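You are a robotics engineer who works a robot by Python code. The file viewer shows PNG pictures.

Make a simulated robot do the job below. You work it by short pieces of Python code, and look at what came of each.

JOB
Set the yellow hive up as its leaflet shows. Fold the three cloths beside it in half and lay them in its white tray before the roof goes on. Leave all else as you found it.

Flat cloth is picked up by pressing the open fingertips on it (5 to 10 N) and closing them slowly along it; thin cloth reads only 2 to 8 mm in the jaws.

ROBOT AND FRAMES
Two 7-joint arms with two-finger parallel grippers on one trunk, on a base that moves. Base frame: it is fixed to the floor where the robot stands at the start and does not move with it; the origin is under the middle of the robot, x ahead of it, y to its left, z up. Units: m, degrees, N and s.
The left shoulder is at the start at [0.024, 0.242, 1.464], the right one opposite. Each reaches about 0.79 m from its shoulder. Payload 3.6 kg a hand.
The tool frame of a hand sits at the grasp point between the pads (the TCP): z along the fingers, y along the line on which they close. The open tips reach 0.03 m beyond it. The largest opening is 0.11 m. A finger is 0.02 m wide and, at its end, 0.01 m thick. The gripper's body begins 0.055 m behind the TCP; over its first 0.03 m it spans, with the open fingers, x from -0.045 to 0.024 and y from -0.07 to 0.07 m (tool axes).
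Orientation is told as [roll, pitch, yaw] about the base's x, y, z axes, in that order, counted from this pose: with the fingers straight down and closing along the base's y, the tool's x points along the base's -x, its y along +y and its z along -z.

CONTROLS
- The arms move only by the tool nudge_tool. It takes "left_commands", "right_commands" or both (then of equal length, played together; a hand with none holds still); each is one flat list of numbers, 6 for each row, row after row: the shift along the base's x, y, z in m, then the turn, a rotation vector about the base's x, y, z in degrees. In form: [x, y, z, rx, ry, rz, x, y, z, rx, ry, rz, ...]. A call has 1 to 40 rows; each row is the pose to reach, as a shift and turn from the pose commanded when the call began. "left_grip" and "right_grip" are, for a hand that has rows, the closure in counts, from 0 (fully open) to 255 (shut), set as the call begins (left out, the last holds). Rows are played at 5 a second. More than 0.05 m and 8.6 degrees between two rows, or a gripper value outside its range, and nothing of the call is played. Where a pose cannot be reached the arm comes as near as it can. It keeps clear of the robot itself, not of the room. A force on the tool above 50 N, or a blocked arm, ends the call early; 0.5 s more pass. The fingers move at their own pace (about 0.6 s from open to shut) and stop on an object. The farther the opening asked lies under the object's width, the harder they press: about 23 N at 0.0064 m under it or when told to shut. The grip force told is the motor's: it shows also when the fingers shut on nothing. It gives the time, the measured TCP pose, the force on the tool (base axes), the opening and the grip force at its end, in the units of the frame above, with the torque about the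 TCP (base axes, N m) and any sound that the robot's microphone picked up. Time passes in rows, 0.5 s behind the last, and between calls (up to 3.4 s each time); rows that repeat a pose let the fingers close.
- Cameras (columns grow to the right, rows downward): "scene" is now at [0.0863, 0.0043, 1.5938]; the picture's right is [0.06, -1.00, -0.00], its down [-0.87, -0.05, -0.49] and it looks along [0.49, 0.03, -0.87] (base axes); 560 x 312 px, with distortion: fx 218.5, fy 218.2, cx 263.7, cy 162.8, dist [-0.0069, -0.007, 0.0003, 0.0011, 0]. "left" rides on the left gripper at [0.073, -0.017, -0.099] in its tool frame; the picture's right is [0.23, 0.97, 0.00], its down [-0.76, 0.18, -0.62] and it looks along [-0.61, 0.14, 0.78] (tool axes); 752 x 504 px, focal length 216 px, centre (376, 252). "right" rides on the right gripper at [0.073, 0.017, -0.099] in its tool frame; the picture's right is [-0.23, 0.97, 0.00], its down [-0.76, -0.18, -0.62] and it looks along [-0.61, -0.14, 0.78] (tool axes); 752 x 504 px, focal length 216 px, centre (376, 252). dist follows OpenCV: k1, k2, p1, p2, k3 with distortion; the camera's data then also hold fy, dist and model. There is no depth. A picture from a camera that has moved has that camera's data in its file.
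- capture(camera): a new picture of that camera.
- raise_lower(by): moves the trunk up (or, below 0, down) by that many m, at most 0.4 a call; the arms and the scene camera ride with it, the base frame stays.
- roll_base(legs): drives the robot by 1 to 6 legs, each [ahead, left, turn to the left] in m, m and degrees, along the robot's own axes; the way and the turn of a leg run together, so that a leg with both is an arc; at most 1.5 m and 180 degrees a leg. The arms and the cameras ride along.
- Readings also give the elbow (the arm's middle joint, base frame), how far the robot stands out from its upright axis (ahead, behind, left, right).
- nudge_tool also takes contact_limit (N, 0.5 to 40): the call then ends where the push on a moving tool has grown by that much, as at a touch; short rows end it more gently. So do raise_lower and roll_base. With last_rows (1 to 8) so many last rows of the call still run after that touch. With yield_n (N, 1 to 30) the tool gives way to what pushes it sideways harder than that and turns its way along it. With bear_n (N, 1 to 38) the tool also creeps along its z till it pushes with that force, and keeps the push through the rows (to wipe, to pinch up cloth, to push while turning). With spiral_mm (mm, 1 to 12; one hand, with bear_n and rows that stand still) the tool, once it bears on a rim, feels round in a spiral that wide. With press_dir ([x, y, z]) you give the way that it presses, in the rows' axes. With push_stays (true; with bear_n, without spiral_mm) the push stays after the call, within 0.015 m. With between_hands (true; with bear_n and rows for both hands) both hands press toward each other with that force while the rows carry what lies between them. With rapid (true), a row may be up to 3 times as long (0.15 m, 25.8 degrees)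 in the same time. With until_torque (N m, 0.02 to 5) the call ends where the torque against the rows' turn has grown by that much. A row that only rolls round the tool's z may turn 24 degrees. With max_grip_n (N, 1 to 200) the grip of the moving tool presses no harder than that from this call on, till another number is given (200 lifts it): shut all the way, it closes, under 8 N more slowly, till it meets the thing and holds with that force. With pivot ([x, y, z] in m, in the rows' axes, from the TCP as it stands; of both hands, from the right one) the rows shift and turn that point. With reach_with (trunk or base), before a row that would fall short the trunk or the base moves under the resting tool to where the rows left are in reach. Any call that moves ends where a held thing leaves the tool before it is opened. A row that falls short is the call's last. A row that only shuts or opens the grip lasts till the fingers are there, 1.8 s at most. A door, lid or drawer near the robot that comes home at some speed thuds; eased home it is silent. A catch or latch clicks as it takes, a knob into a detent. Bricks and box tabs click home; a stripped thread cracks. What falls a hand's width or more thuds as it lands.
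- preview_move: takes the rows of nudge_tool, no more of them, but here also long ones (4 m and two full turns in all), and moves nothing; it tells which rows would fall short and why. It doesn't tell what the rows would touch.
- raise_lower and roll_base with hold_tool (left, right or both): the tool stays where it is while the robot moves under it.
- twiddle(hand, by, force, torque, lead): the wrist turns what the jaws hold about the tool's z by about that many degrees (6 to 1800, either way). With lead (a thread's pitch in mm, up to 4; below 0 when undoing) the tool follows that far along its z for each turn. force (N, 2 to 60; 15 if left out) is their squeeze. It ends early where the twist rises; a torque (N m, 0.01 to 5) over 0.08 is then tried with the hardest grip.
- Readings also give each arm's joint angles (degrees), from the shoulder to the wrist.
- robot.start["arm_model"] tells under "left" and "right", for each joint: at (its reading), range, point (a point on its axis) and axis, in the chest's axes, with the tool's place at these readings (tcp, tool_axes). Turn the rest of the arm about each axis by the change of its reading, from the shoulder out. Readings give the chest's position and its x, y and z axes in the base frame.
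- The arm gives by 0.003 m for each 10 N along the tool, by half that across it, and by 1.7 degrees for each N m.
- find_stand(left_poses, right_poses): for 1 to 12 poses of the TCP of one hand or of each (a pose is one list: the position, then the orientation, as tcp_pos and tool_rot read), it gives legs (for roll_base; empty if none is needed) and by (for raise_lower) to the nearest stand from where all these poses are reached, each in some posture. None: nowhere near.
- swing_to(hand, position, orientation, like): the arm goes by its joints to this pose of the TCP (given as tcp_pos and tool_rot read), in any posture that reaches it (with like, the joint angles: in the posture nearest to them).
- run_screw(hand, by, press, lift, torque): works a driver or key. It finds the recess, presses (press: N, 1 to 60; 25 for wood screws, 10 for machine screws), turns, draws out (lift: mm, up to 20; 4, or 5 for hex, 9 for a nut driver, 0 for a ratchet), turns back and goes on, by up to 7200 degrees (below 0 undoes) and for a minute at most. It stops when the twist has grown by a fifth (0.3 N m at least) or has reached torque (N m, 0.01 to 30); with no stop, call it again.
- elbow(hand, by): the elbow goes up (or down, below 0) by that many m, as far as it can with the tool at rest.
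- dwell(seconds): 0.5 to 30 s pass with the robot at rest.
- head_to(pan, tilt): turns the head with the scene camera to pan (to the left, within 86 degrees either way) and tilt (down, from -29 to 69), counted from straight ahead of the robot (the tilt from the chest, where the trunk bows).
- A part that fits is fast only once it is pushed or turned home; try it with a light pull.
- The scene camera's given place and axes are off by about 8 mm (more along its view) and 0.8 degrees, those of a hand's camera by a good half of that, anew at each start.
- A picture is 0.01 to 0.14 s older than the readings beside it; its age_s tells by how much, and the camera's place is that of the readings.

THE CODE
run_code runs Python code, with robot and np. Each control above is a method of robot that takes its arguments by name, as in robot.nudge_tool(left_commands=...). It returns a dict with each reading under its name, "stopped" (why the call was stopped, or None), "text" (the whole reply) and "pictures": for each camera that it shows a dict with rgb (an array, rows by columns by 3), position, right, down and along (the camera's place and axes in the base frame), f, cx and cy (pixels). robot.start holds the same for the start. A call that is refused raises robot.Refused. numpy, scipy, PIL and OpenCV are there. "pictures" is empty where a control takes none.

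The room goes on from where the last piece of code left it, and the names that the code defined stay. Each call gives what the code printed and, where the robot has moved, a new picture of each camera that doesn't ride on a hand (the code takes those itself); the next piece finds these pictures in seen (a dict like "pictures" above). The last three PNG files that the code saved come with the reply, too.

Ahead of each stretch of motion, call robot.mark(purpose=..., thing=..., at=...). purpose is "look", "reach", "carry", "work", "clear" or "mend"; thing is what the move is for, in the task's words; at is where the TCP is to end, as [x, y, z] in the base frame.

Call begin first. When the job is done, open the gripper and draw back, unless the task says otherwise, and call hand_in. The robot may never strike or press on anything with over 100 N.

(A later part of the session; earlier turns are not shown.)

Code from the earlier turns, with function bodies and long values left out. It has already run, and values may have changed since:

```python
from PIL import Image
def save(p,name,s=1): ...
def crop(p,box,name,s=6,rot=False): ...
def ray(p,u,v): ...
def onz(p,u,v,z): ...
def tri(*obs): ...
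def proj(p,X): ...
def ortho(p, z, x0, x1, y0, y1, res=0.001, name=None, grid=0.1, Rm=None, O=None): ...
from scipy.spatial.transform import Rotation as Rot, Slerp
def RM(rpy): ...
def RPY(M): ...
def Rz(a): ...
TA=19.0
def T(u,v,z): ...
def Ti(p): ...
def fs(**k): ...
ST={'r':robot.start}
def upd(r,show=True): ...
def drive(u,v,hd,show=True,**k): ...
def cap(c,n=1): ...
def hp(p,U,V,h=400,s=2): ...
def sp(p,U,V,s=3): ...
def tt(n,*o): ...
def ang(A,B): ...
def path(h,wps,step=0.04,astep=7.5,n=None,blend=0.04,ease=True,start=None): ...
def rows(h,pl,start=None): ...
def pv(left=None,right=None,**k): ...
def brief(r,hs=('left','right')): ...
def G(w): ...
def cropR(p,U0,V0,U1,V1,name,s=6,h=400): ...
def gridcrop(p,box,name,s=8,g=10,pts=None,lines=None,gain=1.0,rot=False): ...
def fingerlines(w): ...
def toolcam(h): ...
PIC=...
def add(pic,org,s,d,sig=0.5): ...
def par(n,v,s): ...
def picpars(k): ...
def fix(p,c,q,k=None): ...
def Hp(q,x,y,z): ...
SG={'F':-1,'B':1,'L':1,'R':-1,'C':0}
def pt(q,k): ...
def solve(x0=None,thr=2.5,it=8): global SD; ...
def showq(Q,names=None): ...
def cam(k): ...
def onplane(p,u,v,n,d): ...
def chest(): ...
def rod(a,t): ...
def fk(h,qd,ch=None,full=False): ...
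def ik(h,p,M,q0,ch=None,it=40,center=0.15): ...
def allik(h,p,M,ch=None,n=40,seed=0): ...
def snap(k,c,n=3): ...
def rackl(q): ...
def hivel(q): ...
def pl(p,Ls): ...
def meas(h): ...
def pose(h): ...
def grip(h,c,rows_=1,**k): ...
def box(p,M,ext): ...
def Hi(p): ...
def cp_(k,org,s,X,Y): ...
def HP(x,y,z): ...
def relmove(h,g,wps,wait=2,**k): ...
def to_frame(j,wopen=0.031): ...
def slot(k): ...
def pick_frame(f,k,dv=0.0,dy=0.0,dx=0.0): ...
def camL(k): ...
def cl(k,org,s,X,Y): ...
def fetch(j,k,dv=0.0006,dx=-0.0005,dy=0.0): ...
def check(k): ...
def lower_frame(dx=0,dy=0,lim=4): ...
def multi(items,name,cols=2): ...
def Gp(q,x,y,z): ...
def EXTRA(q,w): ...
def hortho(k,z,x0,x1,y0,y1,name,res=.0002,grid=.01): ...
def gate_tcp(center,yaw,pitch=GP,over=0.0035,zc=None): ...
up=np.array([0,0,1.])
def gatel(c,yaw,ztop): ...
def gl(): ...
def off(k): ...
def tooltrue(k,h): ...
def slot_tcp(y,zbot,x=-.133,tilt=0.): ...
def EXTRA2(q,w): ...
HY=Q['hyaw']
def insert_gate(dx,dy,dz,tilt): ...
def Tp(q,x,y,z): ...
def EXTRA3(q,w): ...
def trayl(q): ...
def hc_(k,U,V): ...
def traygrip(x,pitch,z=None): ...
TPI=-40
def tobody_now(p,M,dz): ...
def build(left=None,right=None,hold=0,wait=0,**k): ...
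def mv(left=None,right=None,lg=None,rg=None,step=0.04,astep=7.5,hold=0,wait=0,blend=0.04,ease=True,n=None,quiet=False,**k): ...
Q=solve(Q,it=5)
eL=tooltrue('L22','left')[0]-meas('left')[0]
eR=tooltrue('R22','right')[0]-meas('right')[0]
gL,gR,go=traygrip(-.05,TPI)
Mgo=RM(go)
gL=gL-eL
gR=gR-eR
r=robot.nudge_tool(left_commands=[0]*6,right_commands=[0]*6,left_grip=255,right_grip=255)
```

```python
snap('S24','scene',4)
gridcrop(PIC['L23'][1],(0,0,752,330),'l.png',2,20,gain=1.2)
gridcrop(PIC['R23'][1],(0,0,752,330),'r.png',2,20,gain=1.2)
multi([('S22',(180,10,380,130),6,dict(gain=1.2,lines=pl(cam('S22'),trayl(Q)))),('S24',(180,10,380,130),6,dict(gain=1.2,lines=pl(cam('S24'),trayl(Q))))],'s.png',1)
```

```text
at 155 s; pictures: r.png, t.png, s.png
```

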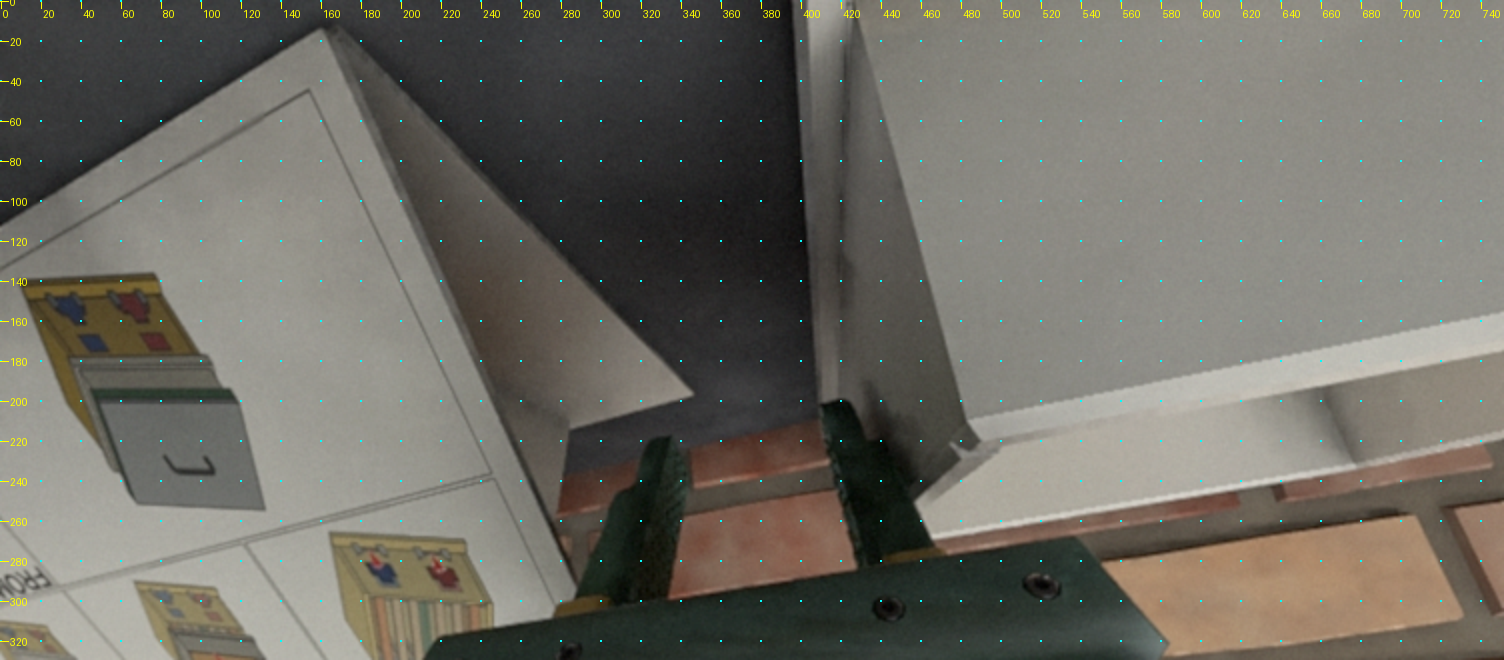

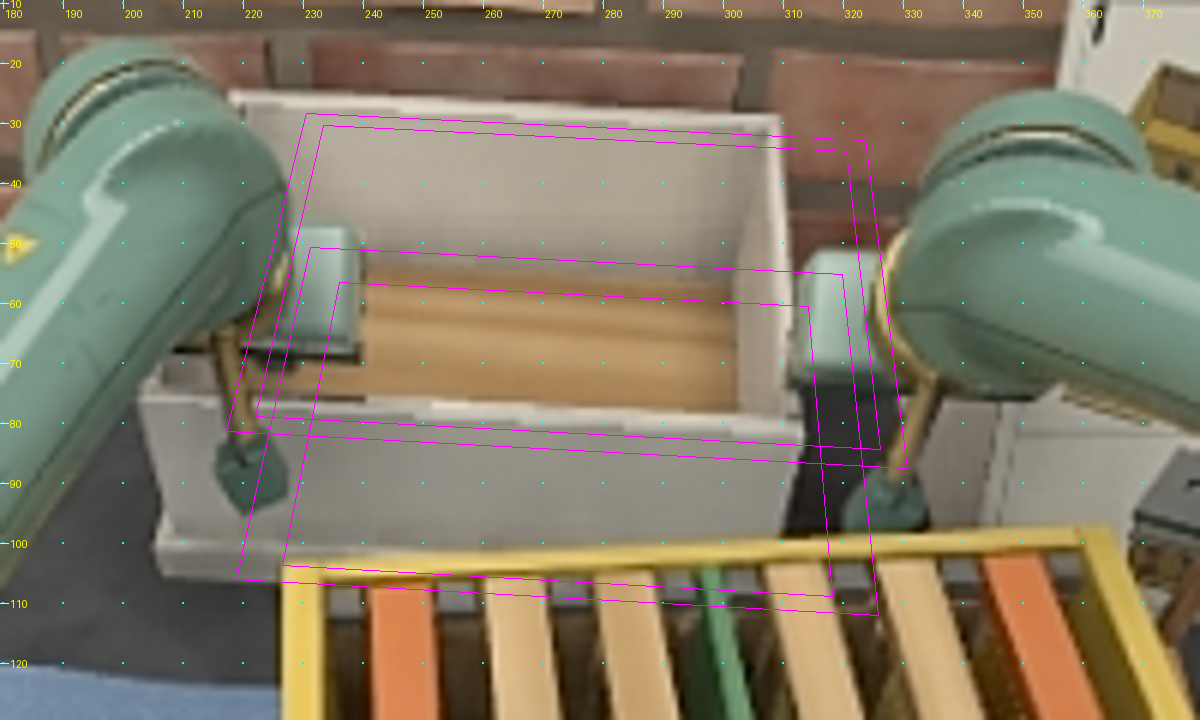

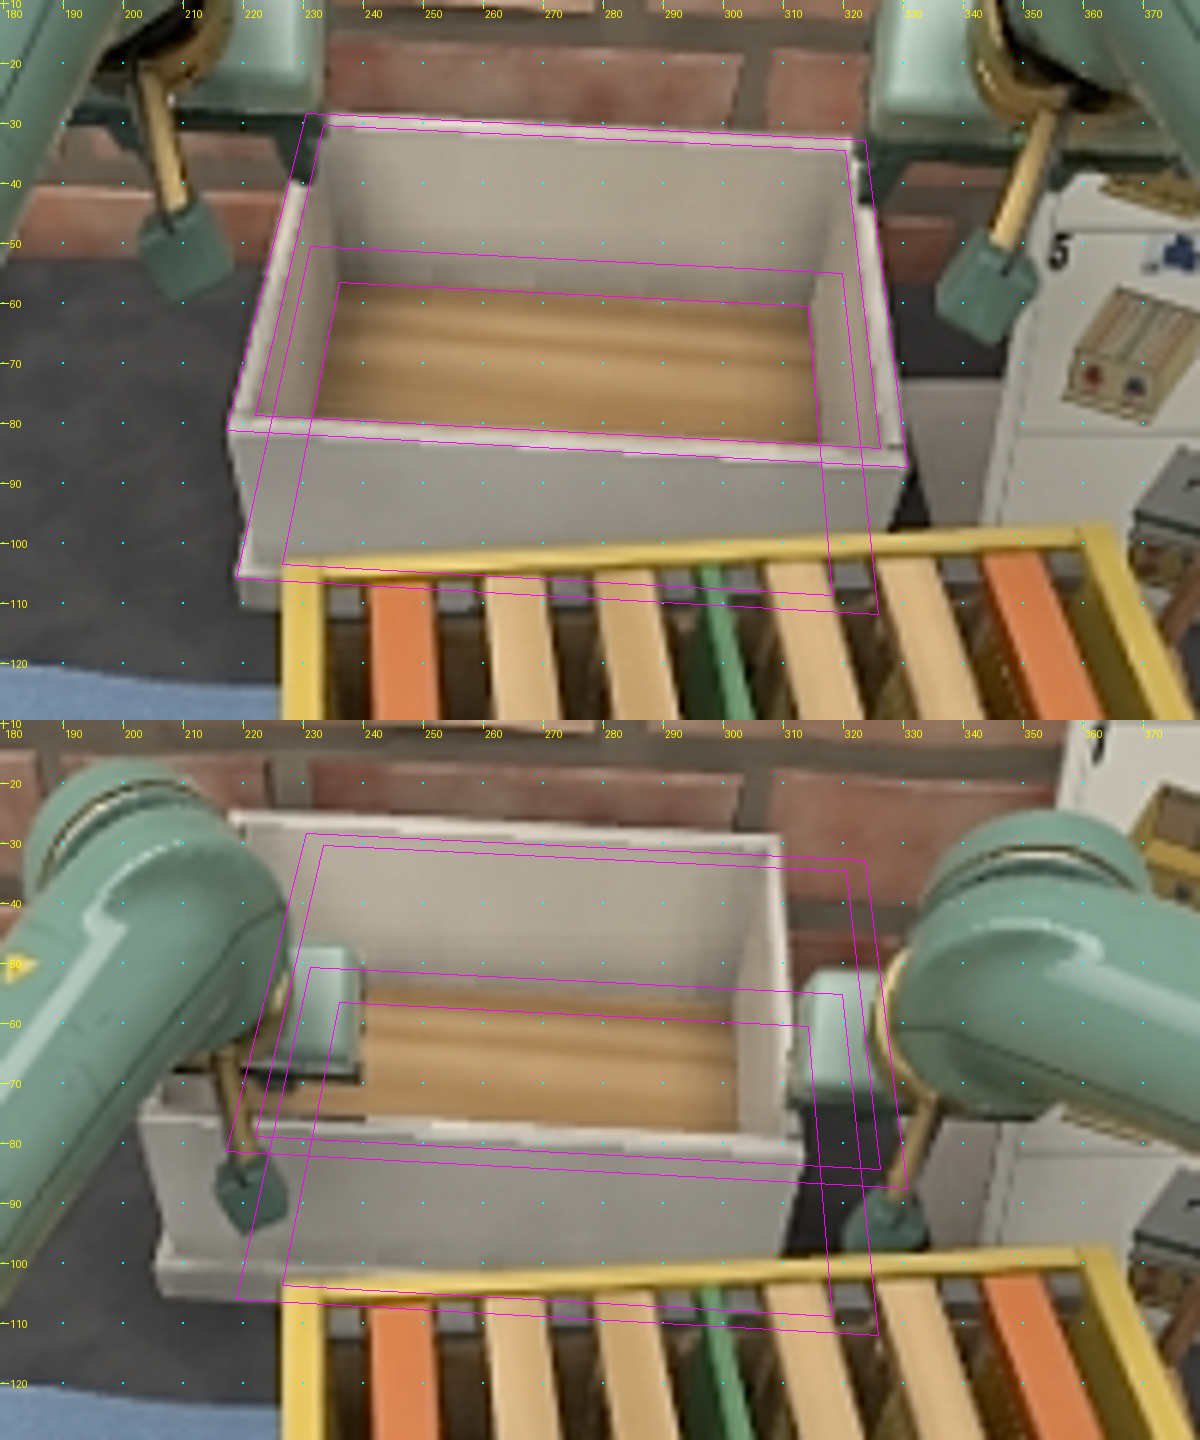

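```python
def addtray(n,x,y,yaw,z0=0.,zs=1e-5,tilt=1e-5):
    par('tx'+n,x,1.);par('ty'+n,y,1.);par('tyaw'+n,yaw,50);par('tdz'+n,z0,zs);par('trx'+n,0,tilt);par('try'+n,0,tilt)
def trayM(q,n): return Rz(q['tyaw'+n])@Rot.from_euler('xy',[q['trx'+n],q['try'+n]],degrees=True).as_matrix()
def EXTRA4(q,w):
    if w[0]=='tray':
        n=w[1];q2=dict(q,tx=0,ty=0,tyaw=0);loc=EXTRA3(q2,w[2:])-[0,0,q['tz']]
        return trayM(q,n)@loc+[q['tx'+n],q['ty'+n],q['tz']+q['tdz'+n]]
    return EXTRA5(q,w)
addtray('B',.93,.03,17)
for k in('S24','L24','R24','S22'): picpars(k)
def pre_(n,d): return {'tray %s %s'%(n,k):v for k,v in d.items()}
add('S24',(180,10),6,pre_('B',{'tt FL':(138,398),'tt FR':(803,432),'tt BR':(782,116),'ts FL':(154,547),'tf BR':(741,282)}),0.6)
add('S24',(180,10),6,{'top BL':(281,562),'top BR':(1108,523)},0.6)
add('S22',(180,10),6,{'top BL':(281,562),'top BR':(1108,523),'tt FL':(227,430),'tt FR':(907,466),'ts FL':(235,577)},0.6)
add('R24',(0,0),2,pre_('B',{'tt BR':(861,552),'ts BR':(826,446),'tti BL':(1358,466),'tti FR':(1003,446)}),1.0)
add('L24',(0,0),2,pre_('B',{'ts FL':(1193,71),'tsi FL':(1111,111),'tti BR':(302,503)}),1.5)
add('L24',(0,0),2,pre_('B',{'tt FL':(1128,535)}),5)
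Q=solve(Q,it=6);showq(Q,'txB tyB tyawB tz ta tb ti sa sb sz'.split());print(Ti([Q['txB'],Q['tyB'],0]),Ti([Q['tx'],Q['ty'],0]))
eL=tooltrue('L24','left')[0]-meas('left')[0];eR=tooltrue('R24','right')[0]-meas('right')[0];print(Ti(eL),Ti(eR))
def traygrip(x,pitch,n='B'):
    z=Q['tz']-.008;w=Q['tb']-.0055;c=np.array([Q['tx'+n],Q['ty'+n],z]);R=Rz(Q['tyaw'+n])
    return c+R@[x,w,0],c+R@[x,-w,0],[0,pitch,Q['tyaw'+n]]
for x in(-.04,-.05):
    a,b,o=traygrip(x,TPI);print(Ti(a),Ti(b));pv(left=[(a+.06*up,o),(a,o)],right=[(b+.06*up,o),(b,o)])
```

```text
Traceback (most recent call last):
  File "code14", line 61, in pt
    return EXTRA(q,w)
  File "code35", line 10, in EXTRA
    return EXTRA2(q,w)
  File "code40", line 4, in EXTRA2
    return EXTRA3(q,w)
  File "code45", line 5, in EXTRA3
    sx,sy=SG[w[1][0]],SG[w[1][1]]
                         ~~~~^^^
IndexError: string index out of range
at 155 s; pictures: none, as the robot has not moved
```

```python
_E3=EXTRA3
def EXTRA3(q,w):
    return _E3(q,w) if w[0] in('tt','ts','tsi','tf','tti') else EXTRA4(q,w)
Q=solve(Q,it=6);showq(Q,'txB tyB tyawB tz ta tb ti sa sb sz'.split());print(Ti([Q['txB'],Q['tyB'],0]),Ti([Q['tx'],Q['ty'],0]))
eL=tooltrue('L24','left')[0]-meas('left')[0];eR=tooltrue('R24','right')[0]-meas('right')[0];print(Ti(eL),Ti(eR))
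def traygrip(x,pitch,n='B'):
    z=Q['tz']-.008;w=Q['tb']-.0055;c=np.array([Q['tx'+n],Q['ty'+n],z]);R=Rz(Q['tyaw'+n])
    return c+R@[x,w,0],c+R@[x,-w,0],[0,pitch,Q['tyaw'+n]]
for x in(-.045,-.055):
    a,b,o=traygrip(x,TPI);print(Ti(a),Ti(b));pv(left=[(a+.06*up,o),(a,o)],right=[(b+.06*up,o),(b,o)])
```

```text
rms 0.6179525467088743
('L12', 'tab 0 R') [-3.4876 -0.3155]
('R14', 'lip R 0 b') [-1.7305 -0.1518]
('L2', 'tt FR') [ 1.1628 -2.6594]
txB 0.9335±0.0016, tyB 0.0317±0.0014, tyawB 17.4942±0.1922, tz 0.8865±0.0011, ta 0.1290±0.0006, tb 0.1541±0.0005, ti 0.0109±0.0006, sa 0.1376±0.0007, sb 0.1622±0.0007, sz 0.8011±0.0015
[ 0.8929 -0.274   0.    ] [ 0.8722 -0.3186  0.    ]
[-0.0003  0.     -0.0028] [-0.0008 -0.0006 -0.0004]
[ 0.8518 -0.1242  0.8785] [ 0.844  -0.4213  0.8785]
every row is in reach
[ 0.8418 -0.124   0.8785] [ 0.834  -0.4211  0.8785]
every row is in reach
at 155 s; pictures: scene
```

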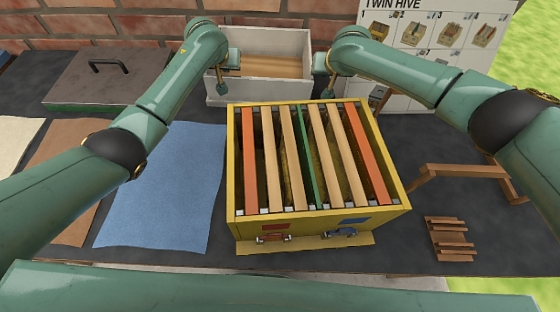

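```python
gL,gR,go=traygrip(-.047,TPI);Mgo=RM(go);gL=gL-eL;gR=gR-eR
robot.mark(purpose='mend',thing='white tray',at=list(gR))
pL,pR=pose('left')[0],pose('right')[0]
mv(left=[(pL+.06*up,None),(gL+.055*up,Mgo),(gL+.04*up,Mgo)],right=[(pR+.06*up,None),(gR+.055*up,Mgo),(gR+.04*up,Mgo)],step=0.02,blend=.015,lg=G(.05),rg=G(.05))
def trayl(q,n):
    o=[]
    for m in('tt','tti','ts','tf'):
        c=[pt(q,'tray %s %s %s'%(n,m,s)) for s in('FL','FR','BR','BL')];o+=[(c[i],c[(i+1)%4]) for i in range(4)]
    return o
snap('L25','left',2);snap('R25','right',3)
gridcrop(PIC['L25'][1],(0,0,752,330),'l.png',2,20,lines=pl(fix(PIC['L25'][1],'left',Q,'L24'),trayl(Q,'B')),gain=1.2)
gridcrop(PIC['R25'][1],(0,0,752,330),'r.png',2,20,lines=pl(fix(PIC['R25'][1],'right',Q,'R24'),trayl(Q,'B')),gain=1.2)
```

```text
t 156.7 stopped: None
left T [ 0.85   -0.1246  0.9219] rot [0.1, -40.2, 17.3] F [0.3, -0.2, -1.0] M [0.05, -0.05, 0.04] w 0.0505 g 0.2 elb [ 0.46 -0.03  1.01]
right T [ 0.8421 -0.4202  0.9181] rot [-0.2, -40.0, 17.4] F [0.4, -0.7, 0.0] M [0.07, 0.05, 0.03] w 0.0504 g 0.1 elb [ 0.48 -0.58  1.1 ]
>> ["left joints allow a turn about the tool's z of: [240.0, -160.0]", "right joints allow a turn about the tool's z of: [110.0, -250.0]"]
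at 157 s; pictures: scene, l.png, r.png
```

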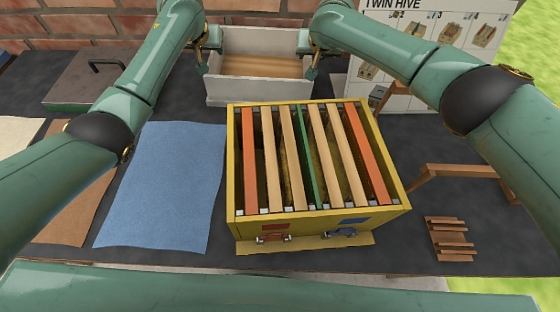

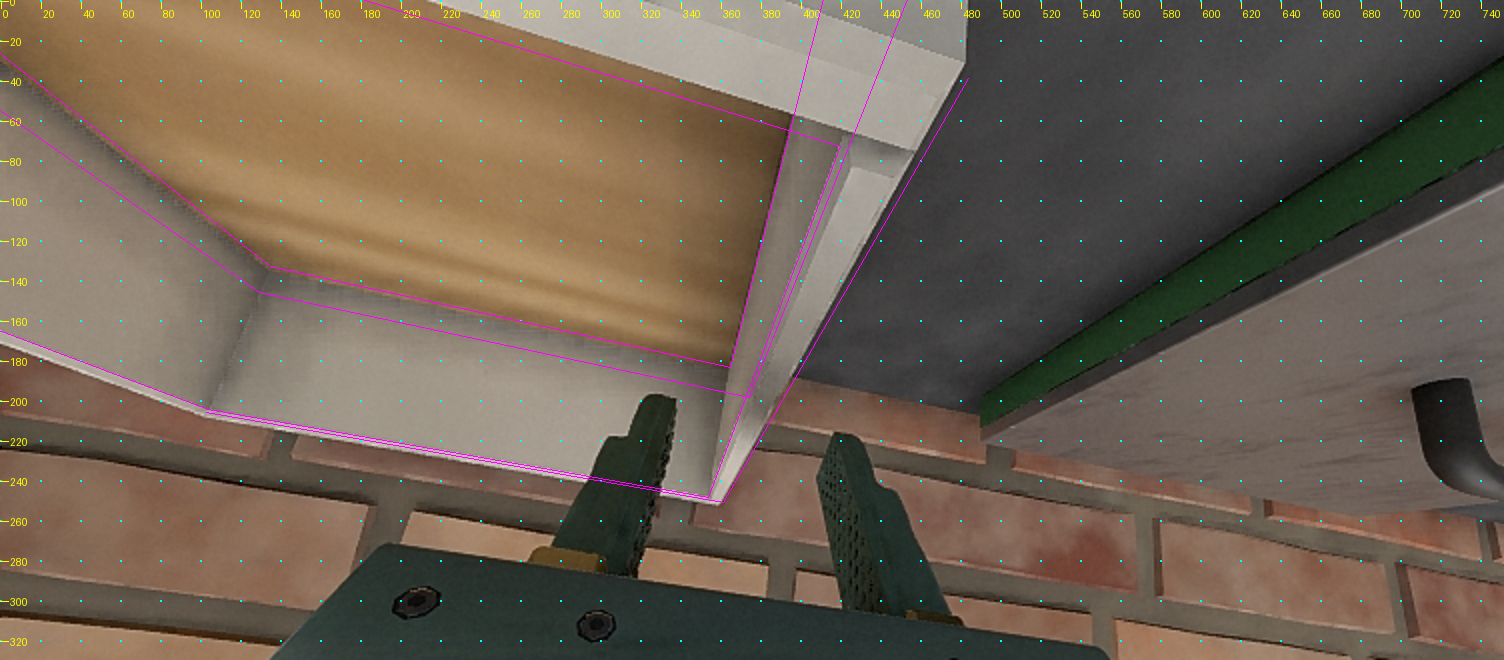

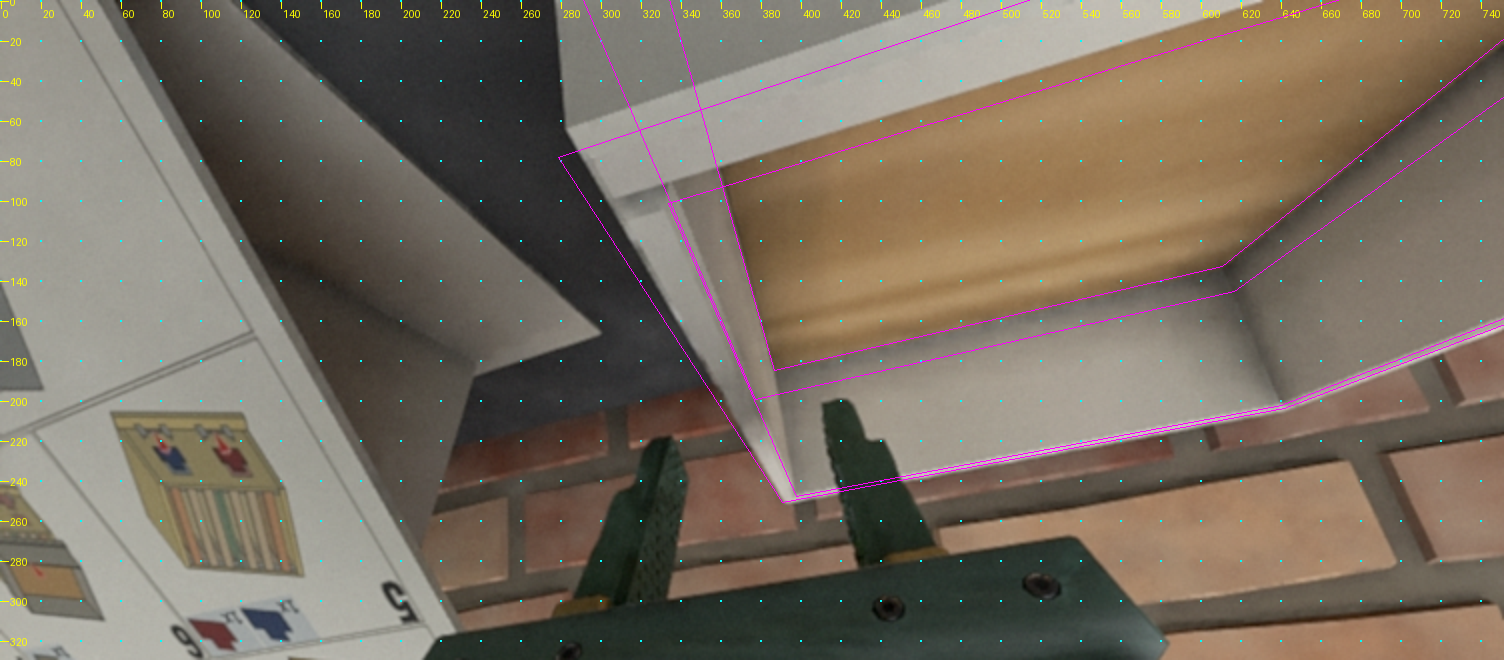

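```python
robot.mark(purpose='reach',thing='white tray',at=list(gR))
gL=gL+T(0,-.0005,0);gR=gR+T(0,.0005,0)
mv(left=[(gL,Mgo)],right=[(gR,Mgo)],step=0.015)
snap('L26','left',1);snap('R26','right',2)
a=Image.new('RGB',(1504,330))
for i,k in enumerate(['L26','R26']):
    gridcrop(PIC[k][1],(0,0,752,330),'t.png',1,0,gain=1.3);a.paste(Image.open('t.png'),(752*i,0))
a.save('a.png')
```

```text
t 158.1 stopped: None
left T [ 0.8498 -0.125   0.882 ] rot [0.0, -40.2, 17.3] F [0.5, -0.2, -0.9] M [0.04, -0.02, 0.05] w 0.0505 g 0.1 elb [ 0.45 -0.03  1.  ]
right T [ 0.8425 -0.4192  0.8781] rot [-0.2, -40.1, 17.4] F [0.5, -0.3, 0.0] M [0.03, 0.04, 0.01] w 0.0504 g 0.0 elb [ 0.48 -0.56  1.08]
>> ["left joints allow a turn about the tool's z of: [240.0, -170.0]", "right joints allow a turn about the tool's z of: [150.0, -250.0]"]
at 158 s; pictures: scene, t.png, a.png
```

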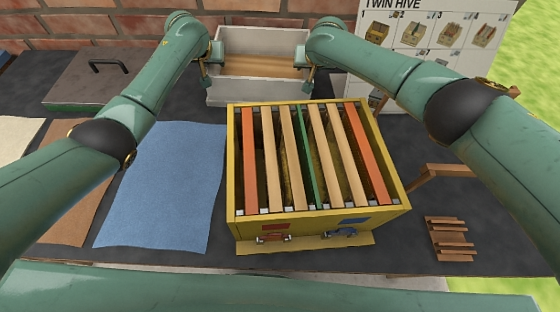

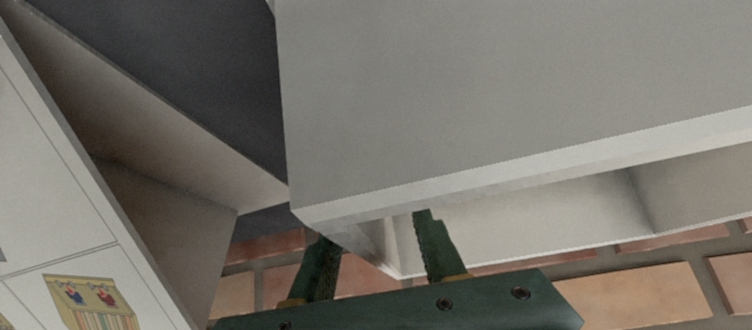

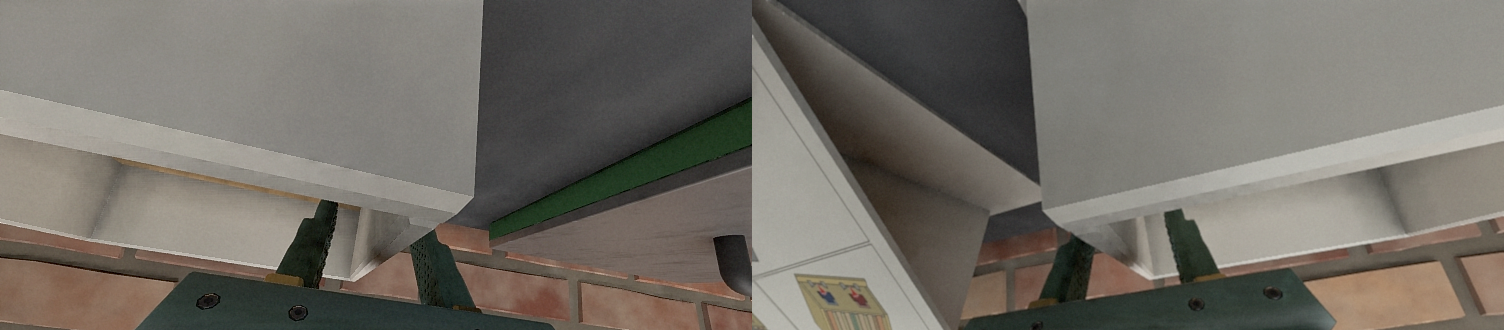

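```python
r=robot.nudge_tool(left_commands=[0]*6,right_commands=[0]*6,left_grip=255,right_grip=255);upd(r,False);brief(r)
assert r['left_gripper_width']>.007 and r['right_gripper_width']>.007
TC=np.array([Q['txB'],Q['tyB'],Q['tz']]);TM=Rz(Q['tyawB'])
REL={h:(TM.T@(pose(h)[0]-TC),TM.T@pose(h)[1]) for h in('left','right')}
def hands(c,M): return {h:(c+M@REL[h][0],M@REL[h][1]) for h in REL}
def chest_at(u,v,hd,dz=0):
    cp,C=chest();x,y,h=ST['r']['robot x, y, heading'];Rr=Rz(hd-h);return T(u,v,dz)+Rr@(cp-[x,y,0]),Rr@C
fin=hands(HP(0,0,1.05),Rz(HY))
for u in(-.04,-.09):
    b=Ti(HP(0,0,0));v=b[1]-(b[0]-u)*np.tan(np.radians(HY-TA))
    for h in REL:
        q,e,el=ik(h,*fin[h],ST['r'][h+'_joint angles'],chest_at(u,v,HY));print(u,round(v,3),h,q.round(),round(e,4),Ti(el).round(2))
robot.mark(purpose='carry',thing='white tray',at=list(fin['right'][0]))
H1=hands(TC+.11*up,TM);H2=hands(TC+T(-.07,0,.21),TM)
t=pv(left=[H1['left'],H2['left']],right=[H1['right'],H2['right']],step=.025)['text']
if 'every row' in t: mv(left=[H1['left'],H2['left']],right=[H1['right'],H2['right']],step=.025)
snap('L27','left',1);snap('R27','right',2)
a=Image.new('RGB',(1504,330))
for i,k in enumerate(['L27','R27']):
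    gridcrop(PIC[k][1],(0,0,752,330),'t.png',1,0,gain=1.3);a.paste(Image.open('t.png'),(752*i,0))
a.save('a.png')
```

```text
t 158.9 stopped: None
left T [ 0.8495 -0.1251  0.8817] rot [-0.1, -40.1, 17.4] F [-1.3, -1.9, -0.7] M [-0.04, 0.0, -0.01] w 0.0099 g 22.7 elb [ 0.45 -0.03  1.  ]
right T [ 0.8422 -0.4193  0.8784] rot [-0.2, -40.0, 17.8] F [0.0, 1.6, -0.3] M [0.13, -0.07, 0.08] w 0.0099 g 23.0 elb [ 0.48 -0.57  1.08]
>> ['left_mean force: [-0.39, -0.88, -1.04]', 'right_mean force: [0.18, 0.31, -0.01]', "left joints allow a turn about the tool's z of: [240.0, -170.0]", "right joints allow a turn about the tool's z of: [150.0, -250.0]"]
-0.04 -0.437 left [  36.  -23.   -8.  129.   41. -156.   58.] 0.0 [ 0.18 -0.29  0.94]
-0.04 -0.437 right [  93.   43.  -82.  129.   86. -112.  120.] 0.0 [ 0.33 -0.83  1.16]
-0.09 -0.443 left [  44.   -8.  -13.  118.   55. -153.   73.] 0.0 [ 0.16 -0.22  0.94]
-0.09 -0.443 right [  91.   40.  -79.  118.   82. -106.  109.] 0.0 [ 0.29 -0.82  1.15]
every row is in reach
t 161.5 stopped: None
left T [ 0.7796 -0.1247  1.092 ] rot [0.0, -39.7, 17.2] F [0.0, -0.4, -3.5] M [-0.08, 0.14, -0.06] w 0.0099 g 23.0 elb [ 0.47 -0.04  1.03]
right T [ 0.7724 -0.4199  1.0887] rot [-0.2, -39.9, 17.6] F [0.7, -0.2, -2.8] M [0.05, 0.08, -0.06] w 0.0099 g 23.2 elb [ 0.48 -0.64  1.18]
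>> ["left joints allow a turn about the tool's z of: [250.0, -140.0]", "right joints allow a turn about the tool's z of: [80.0, -260.0]"]
at 162 s; pictures: scene, t.png, a.png
```

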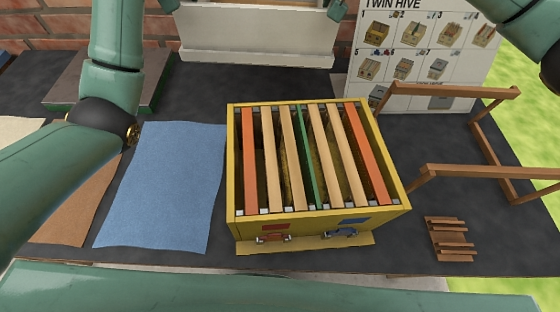

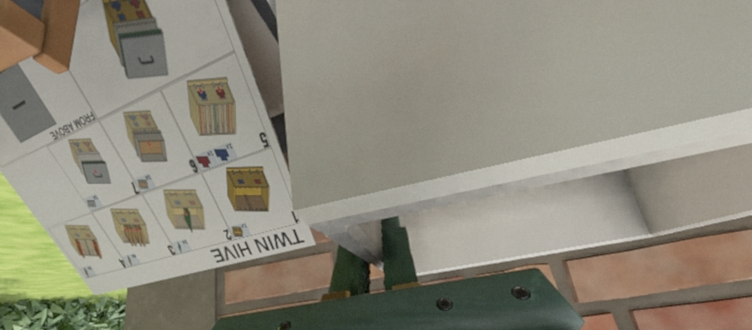

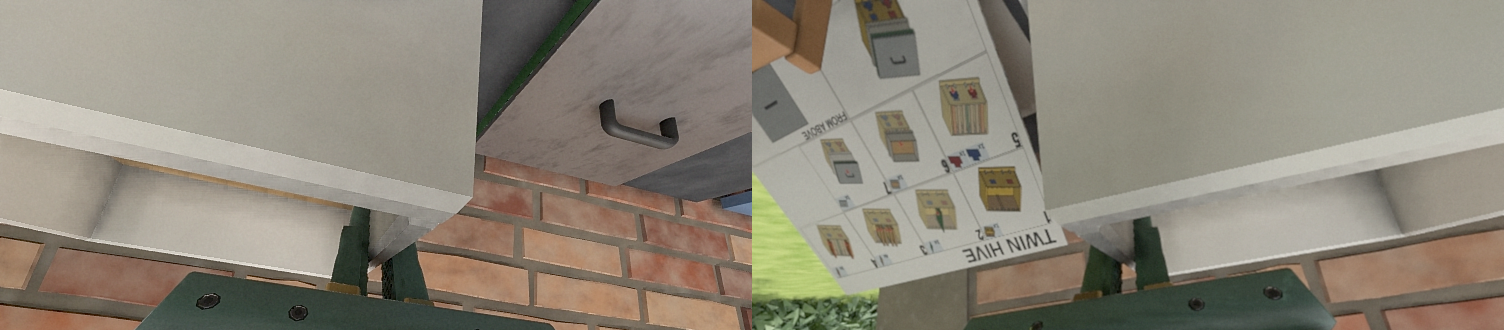

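```python
ZT=Q['zt']+(Q['tz']-0.779)  # tray top when the skirt's lower edge is level with the hive's rim
fin=hands(HP(0,0,ZT+.012),Rz(HY));low=hands(HP(0,0,ZT-.02),Rz(HY))
for h in REL:
    for F in(fin,low):
        q,e,el=ik(h,*F[h],ST['r'][h+'_joint angles'],chest_at(-.11,-.40,21));print(h,q.round(),round(e,4),Ti(el).round(2))
x0,y0,h0=ST['r']['robot x, y, heading'];c0={h:pose(h) for h in REL}
drive(-.11,-.40,21,show=False);brief(ST['r'])
x1,y1,h1=ST['r']['robot x, y, heading'];Rr=Rz(h1-h0)
CMD={h:(Rr@(c0[h][0]-[x0,y0,0])+[x1,y1,0],Rr@c0[h][1]) for h in REL}
print([Ti(CMD[h][0]) for h in REL])
hi=hands(HP(0,0,ZT+.035),Rz(HY))
t=pv(left=[hi['left'],fin['left']],right=[hi['right'],fin['right']],step=.025,astep=3,blend=.02)['text']
if 'every row' in t: mv(left=[hi['left'],fin['left']],right=[hi['right'],fin['right']],step=.025,astep=3,blend=.02)
snap('S28','scene',5)
gridcrop(PIC['S28'][1],(180,20,420,250),'s.png',5,10,gain=1.2)
```

```text
left [  46.  -15.  -10.  116.   44. -153.   69.] 0.0 [ 0.16 -0.24  0.96]
left [  43.   -4.  -18.  116.   51. -148.   78.] 0.0 [ 0.16 -0.18  0.94]
right [  93.   40.  -78.  112.   83. -100.   97.] 0.0 [ 0.24 -0.81  1.16]
right [ 88.  40. -79. 112.  77. -97.  97.] 0.0 [ 0.23 -0.81  1.14]
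t 163.9 stopped: None
left T [ 0.547  -0.1878  1.0913] rot [0.0, -39.9, 20.9] F [-0.2, -0.1, -3.1] M [-0.29, 0.19, -0.2] w 0.0099 g 22.6 elb [ 0.23 -0.13  1.03]
right T [ 0.5589 -0.4824  1.0878] rot [-0.2, -40.0, 21.3] F [0.8, 0.0, -3.2] M [0.06, -0.04, -0.01] w 0.0099 g 23.0 elb [ 0.28 -0.72  1.17]
[array([ 0.545 , -0.1851,  1.0913]), array([ 0.5563, -0.4805,  1.0889])]
every row is in reach
t 165.8 stopped: None
left T [ 0.4346 -0.2375  1.0618] rot [-0.1, -40.1, 25.4] F [-1.4, 2.0, -3.6] M [-0.15, 0.12, -0.15] w 0.0099 g 23.5 elb [ 0.17 -0.21  0.96]
right T [ 0.4695 -0.531   1.0574] rot [0.0, -39.9, 25.5] F [1.7, -2.8, -3.1] M [0.11, 0.01, 0.02] w 0.0099 g 22.8 elb [ 0.24 -0.81  1.16]
>> ["left joints allow a turn about the tool's z of: [260.0, -50.0]", "right joints allow a turn about the tool's z of: [70.0, -270.0]"]
at 166 s; pictures: scene, s.png
```

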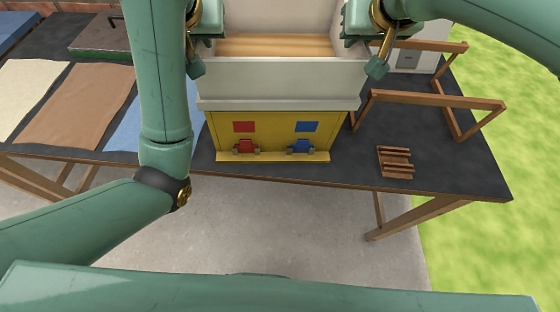

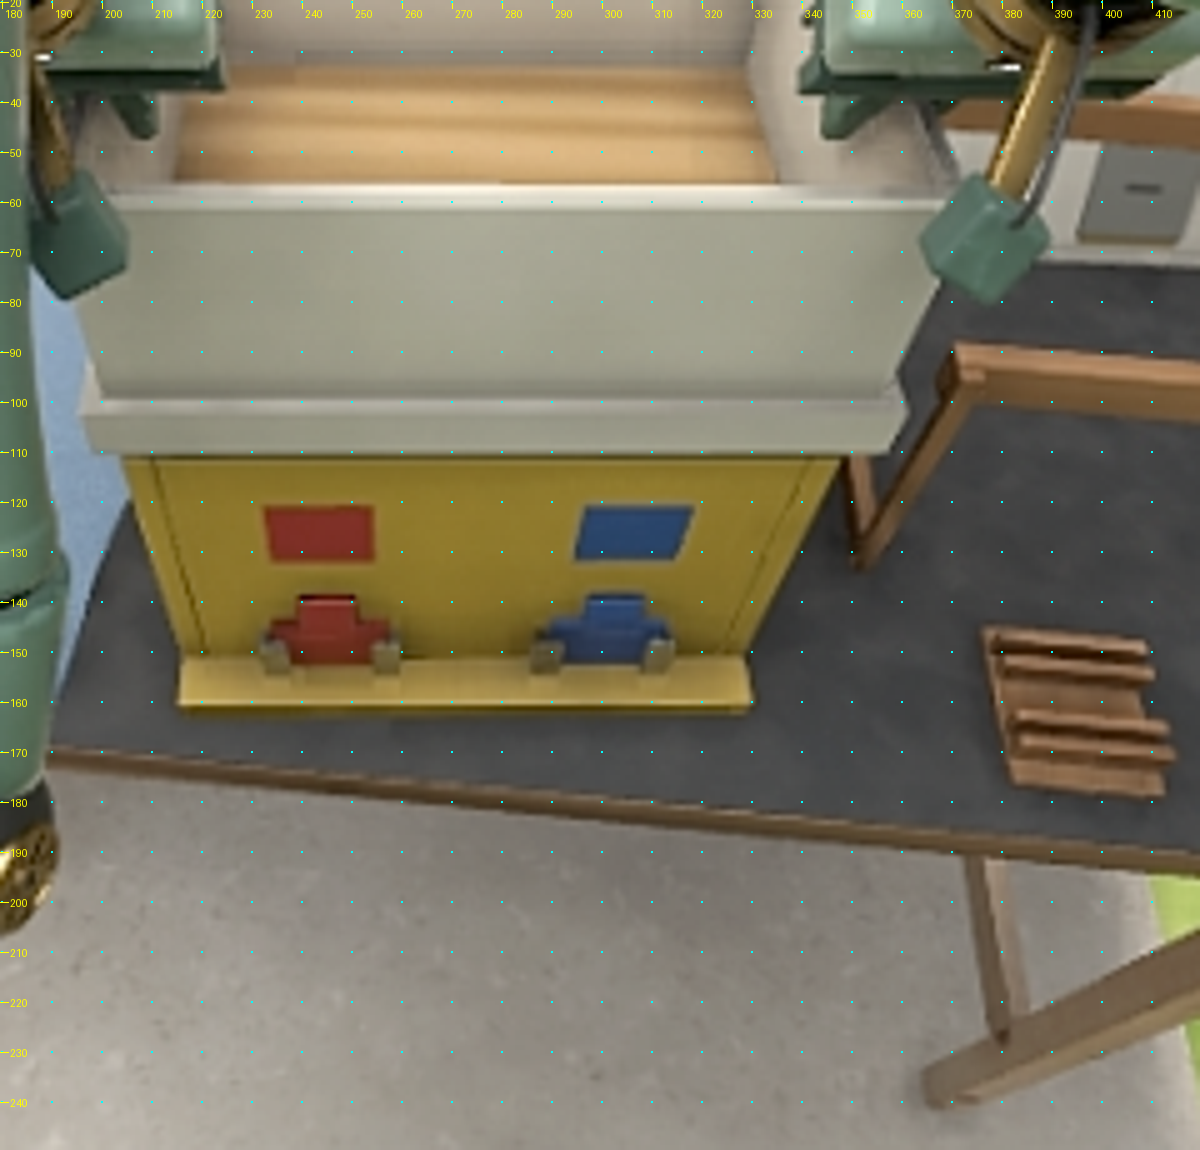

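```python
picpars('S28');addtray('C',Q['hx'],Q['hy'],HY,ZT+.012-Q['tz'],.002,.5)
par('tbz',.779,.002)
_E3b=_E3
def _E3(q,w):
    if w[0]=='tsb': return Tp(q,SG[w[1][0]]*q['sa'],SG[w[1][1]]*q['sb'],q['tbz'])
    return _E3b(q,w)
def EXTRA3(q,w):
    return _E3(q,w) if w[0] in('tt','ts','tsi','tf','tti','tsb') else EXTRA4(q,w)
add('S28',(180,20),5,{'board L':(177,705),'board R':(753,705),'wb L':(183,658),'wb R':(746,656),'gst FR':(1166,790),'gst FL':(1013,779)},0.5)
add('S28',(180,20),5,pre_('C',{'ts FL':(79,415),'ts FR':(909,412),'tsb FL':(93,453),'tsb FR':(891,453),'tsi FL':(103,398),'tsi FR':(893,396),'tf BR':(747,64)}),0.5)
Q=solve(Q,it=6);showq(Q,'txC tyC tyawC tdzC trxC tryC hx hy hyaw'.split())
print('picture: tray-hive',Hi([Q['txC'],Q['tyC'],Q['tz']+Q['tdzC']]),Q['tyawC']-Q['hyaw'],off('S28'))
for h in REL: print(h,Rz(HY).T@(meas(h)[0]-fin[h][0]))
print(ZT+.012)
```

```text
rms 0.6224630755832908
('L12', 'tab 0 R') [-3.5091 -0.2925]
('R14', 'lip R 0 b') [-1.7248 -0.1641]
('L2', 'tt FR') [ 1.025  -2.7566]
txC 0.5932±0.0018, tyC -0.1987±0.0013, tyawC 25.5289±0.3413, tdzC 0.1820±0.0014, trxC 0.1219±0.3390, tryC 0.0945±0.3267, hx 0.5925±0.0008, hy -0.1948±0.0006, hyaw 25.4020±0.0869
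picture: tray-hive [-0.0011 -0.0038  1.0685] 0.12690497060536998 [ 0.0004  0.0006 -0.0004]
left [ 0.0006 -0.0026  0.0002]
right [ 0.002  -0.0025 -0.0017]
1.0667520951643001
at 166 s; pictures: none, as the robot has not moved
```

```python
sh=Rz(HY)@[-0.0002,0.0032,0]
pL,pR=pose('left')[0],pose('right')[0]
r=mv(left=[(pL+sh-.006*up,None),(pL+sh-.032*up,None)],right=[(pR+sh-.006*up,None),(pR+sh-.032*up,None)],step=.004,blend=.002,ease=False,contact_limit=7)
snap('S29','scene',5)
gridcrop(PIC['S29'][1],(180,20,420,180),'s.png',5,10,gain=1.2)
```

```text
t 168.0 stopped: stopped in row 9 (left hand): the force on the tool changed by as much as was asked; the commanded pose now lies on the row's line, as far along as the tool got
left T [ 0.4336 -0.2352  1.0401] rot [-0.2, -40.7, 25.5] F [0.7, 2.4, -2.8] M [-0.06, -0.38, -0.24] w 0.0099 g 23.0 elb [ 0.16 -0.18  0.94]
right T [ 0.4685 -0.5286  1.0364] rot [-0.1, -40.3, 25.7] F [1.5, -1.7, -0.8] M [0.07, 0.0, 0.07] w 0.0099 g 22.7 elb [ 0.24 -0.81  1.14]
>> ["left joints allow a turn about the tool's z of: [280.0, -50.0]", "right joints allow a turn about the tool's z of: [80.0, -270.0]", "stopped in row 9 (left hand): the force on the tool changed by as much as was asked; the commanded pose now lies on the row's line, as far along as the tool got"]
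at 168 s; pictures: scene, s.png
```

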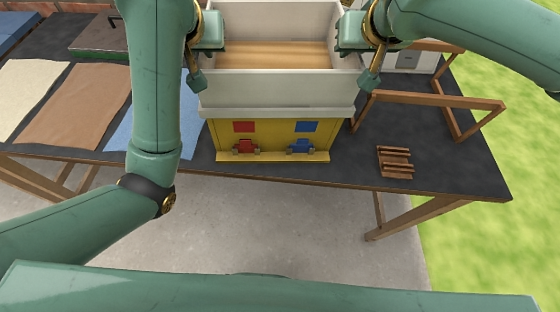

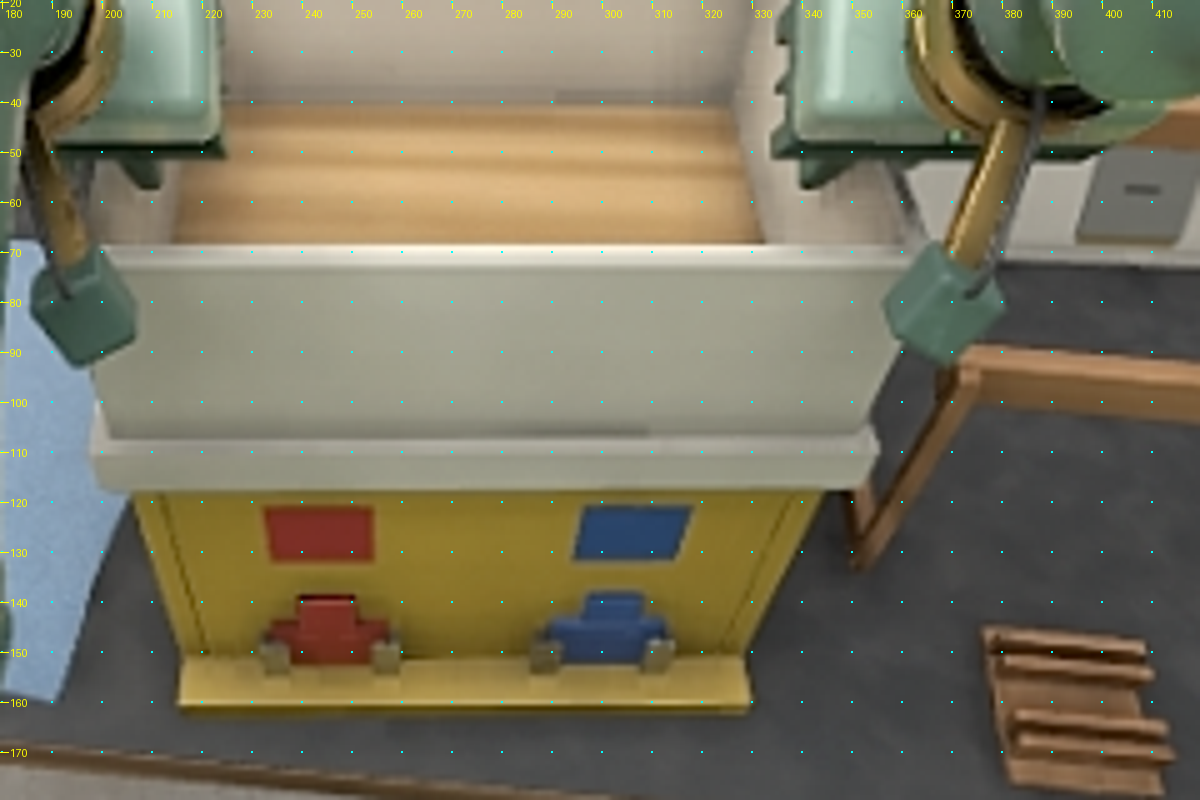

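```python
robot.mark(purpose='clear',thing='white tray',at=list(meas('right')[0]+.14*up))
r=robot.nudge_tool(left_commands=[0]*6,right_commands=[0]*6,left_grip=G(.06),right_grip=G(.06));upd(r,False);brief(r)
snap('S30','scene',5)
r=upd(robot.raise_lower(by=0.14));CMD={}
snap('S31','scene',5);snap('L31','left',2);snap('R31','right',3)
gridcrop(PIC['S30'][1],(180,20,420,180),'a.png',5,10,gain=1.2)
gridcrop(PIC['S31'][1],(170,20,410,200),'b.png',5,10,gain=1.2)
ortho(cam('S21'),0.781,0.2,1.1,-0.35,1.0,0.0009,'c.png',0.1,Rz(TA),np.zeros(3))
```

```text
t 168.9 stopped: None
left T [ 0.4345 -0.2344  1.0399] rot [-0.1, -39.9, 25.2] F [0.3, 0.0, -0.9] M [0.03, -0.03, 0.03] w 0.0601 g 0.0 elb [ 0.16 -0.19  0.94]
right T [ 0.4681 -0.528   1.0364] rot [-0.1, -39.8, 25.7] F [0.0, -0.5, -0.3] M [0.06, -0.02, 0.0] w 0.0601 g 0.1 elb [ 0.24 -0.81  1.14]
>> ['left_mean force: [0.54, 0.35, -1.31]', 'right_mean force: [0.35, -0.62, -0.37]', "left joints allow a turn about the tool's z of: [280.0, -50.0]", "right joints allow a turn about the tool's z of: [80.0, -270.0]"]
stopped: None
time_s: 171.2
left_tcp_pos: [0.4877, -0.0804, 1.1787]
left_tool_rot: [0.0, -39.8, 25.2]
left_contact_force: [0.7, 0.1, -1.1]
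left_moment: [0.04, 0.0, 0.04]
left_gripper_width: 0.0601
left_grip_force: 0.1
left_elbow: [0.1931, -0.1, 1.103]
right_tcp_pos: [0.615, -0.3465, 1.1756]
right_tool_rot: [0.0, -40.2, 25.7]
right_contact_force: [0.0, -0.2, 0.1]
right_moment: [0.02, -0.01, -0.04]
right_gripper_width: 0.0601
right_grip_force: 0.0
right_elbow: [0.4549, -0.678, 1.257]
trunk travel left (down, up): [-0.438, 0.326]
robot x, y, heading: [0.0271, -0.4113, 20.9]
stands out: [0.6, 0.33, 0.3, 0.47]
chest position: [0.0498, -0.4041, 1.3233]
at 171 s; pictures: scene, a.png, b.png, c.png
```

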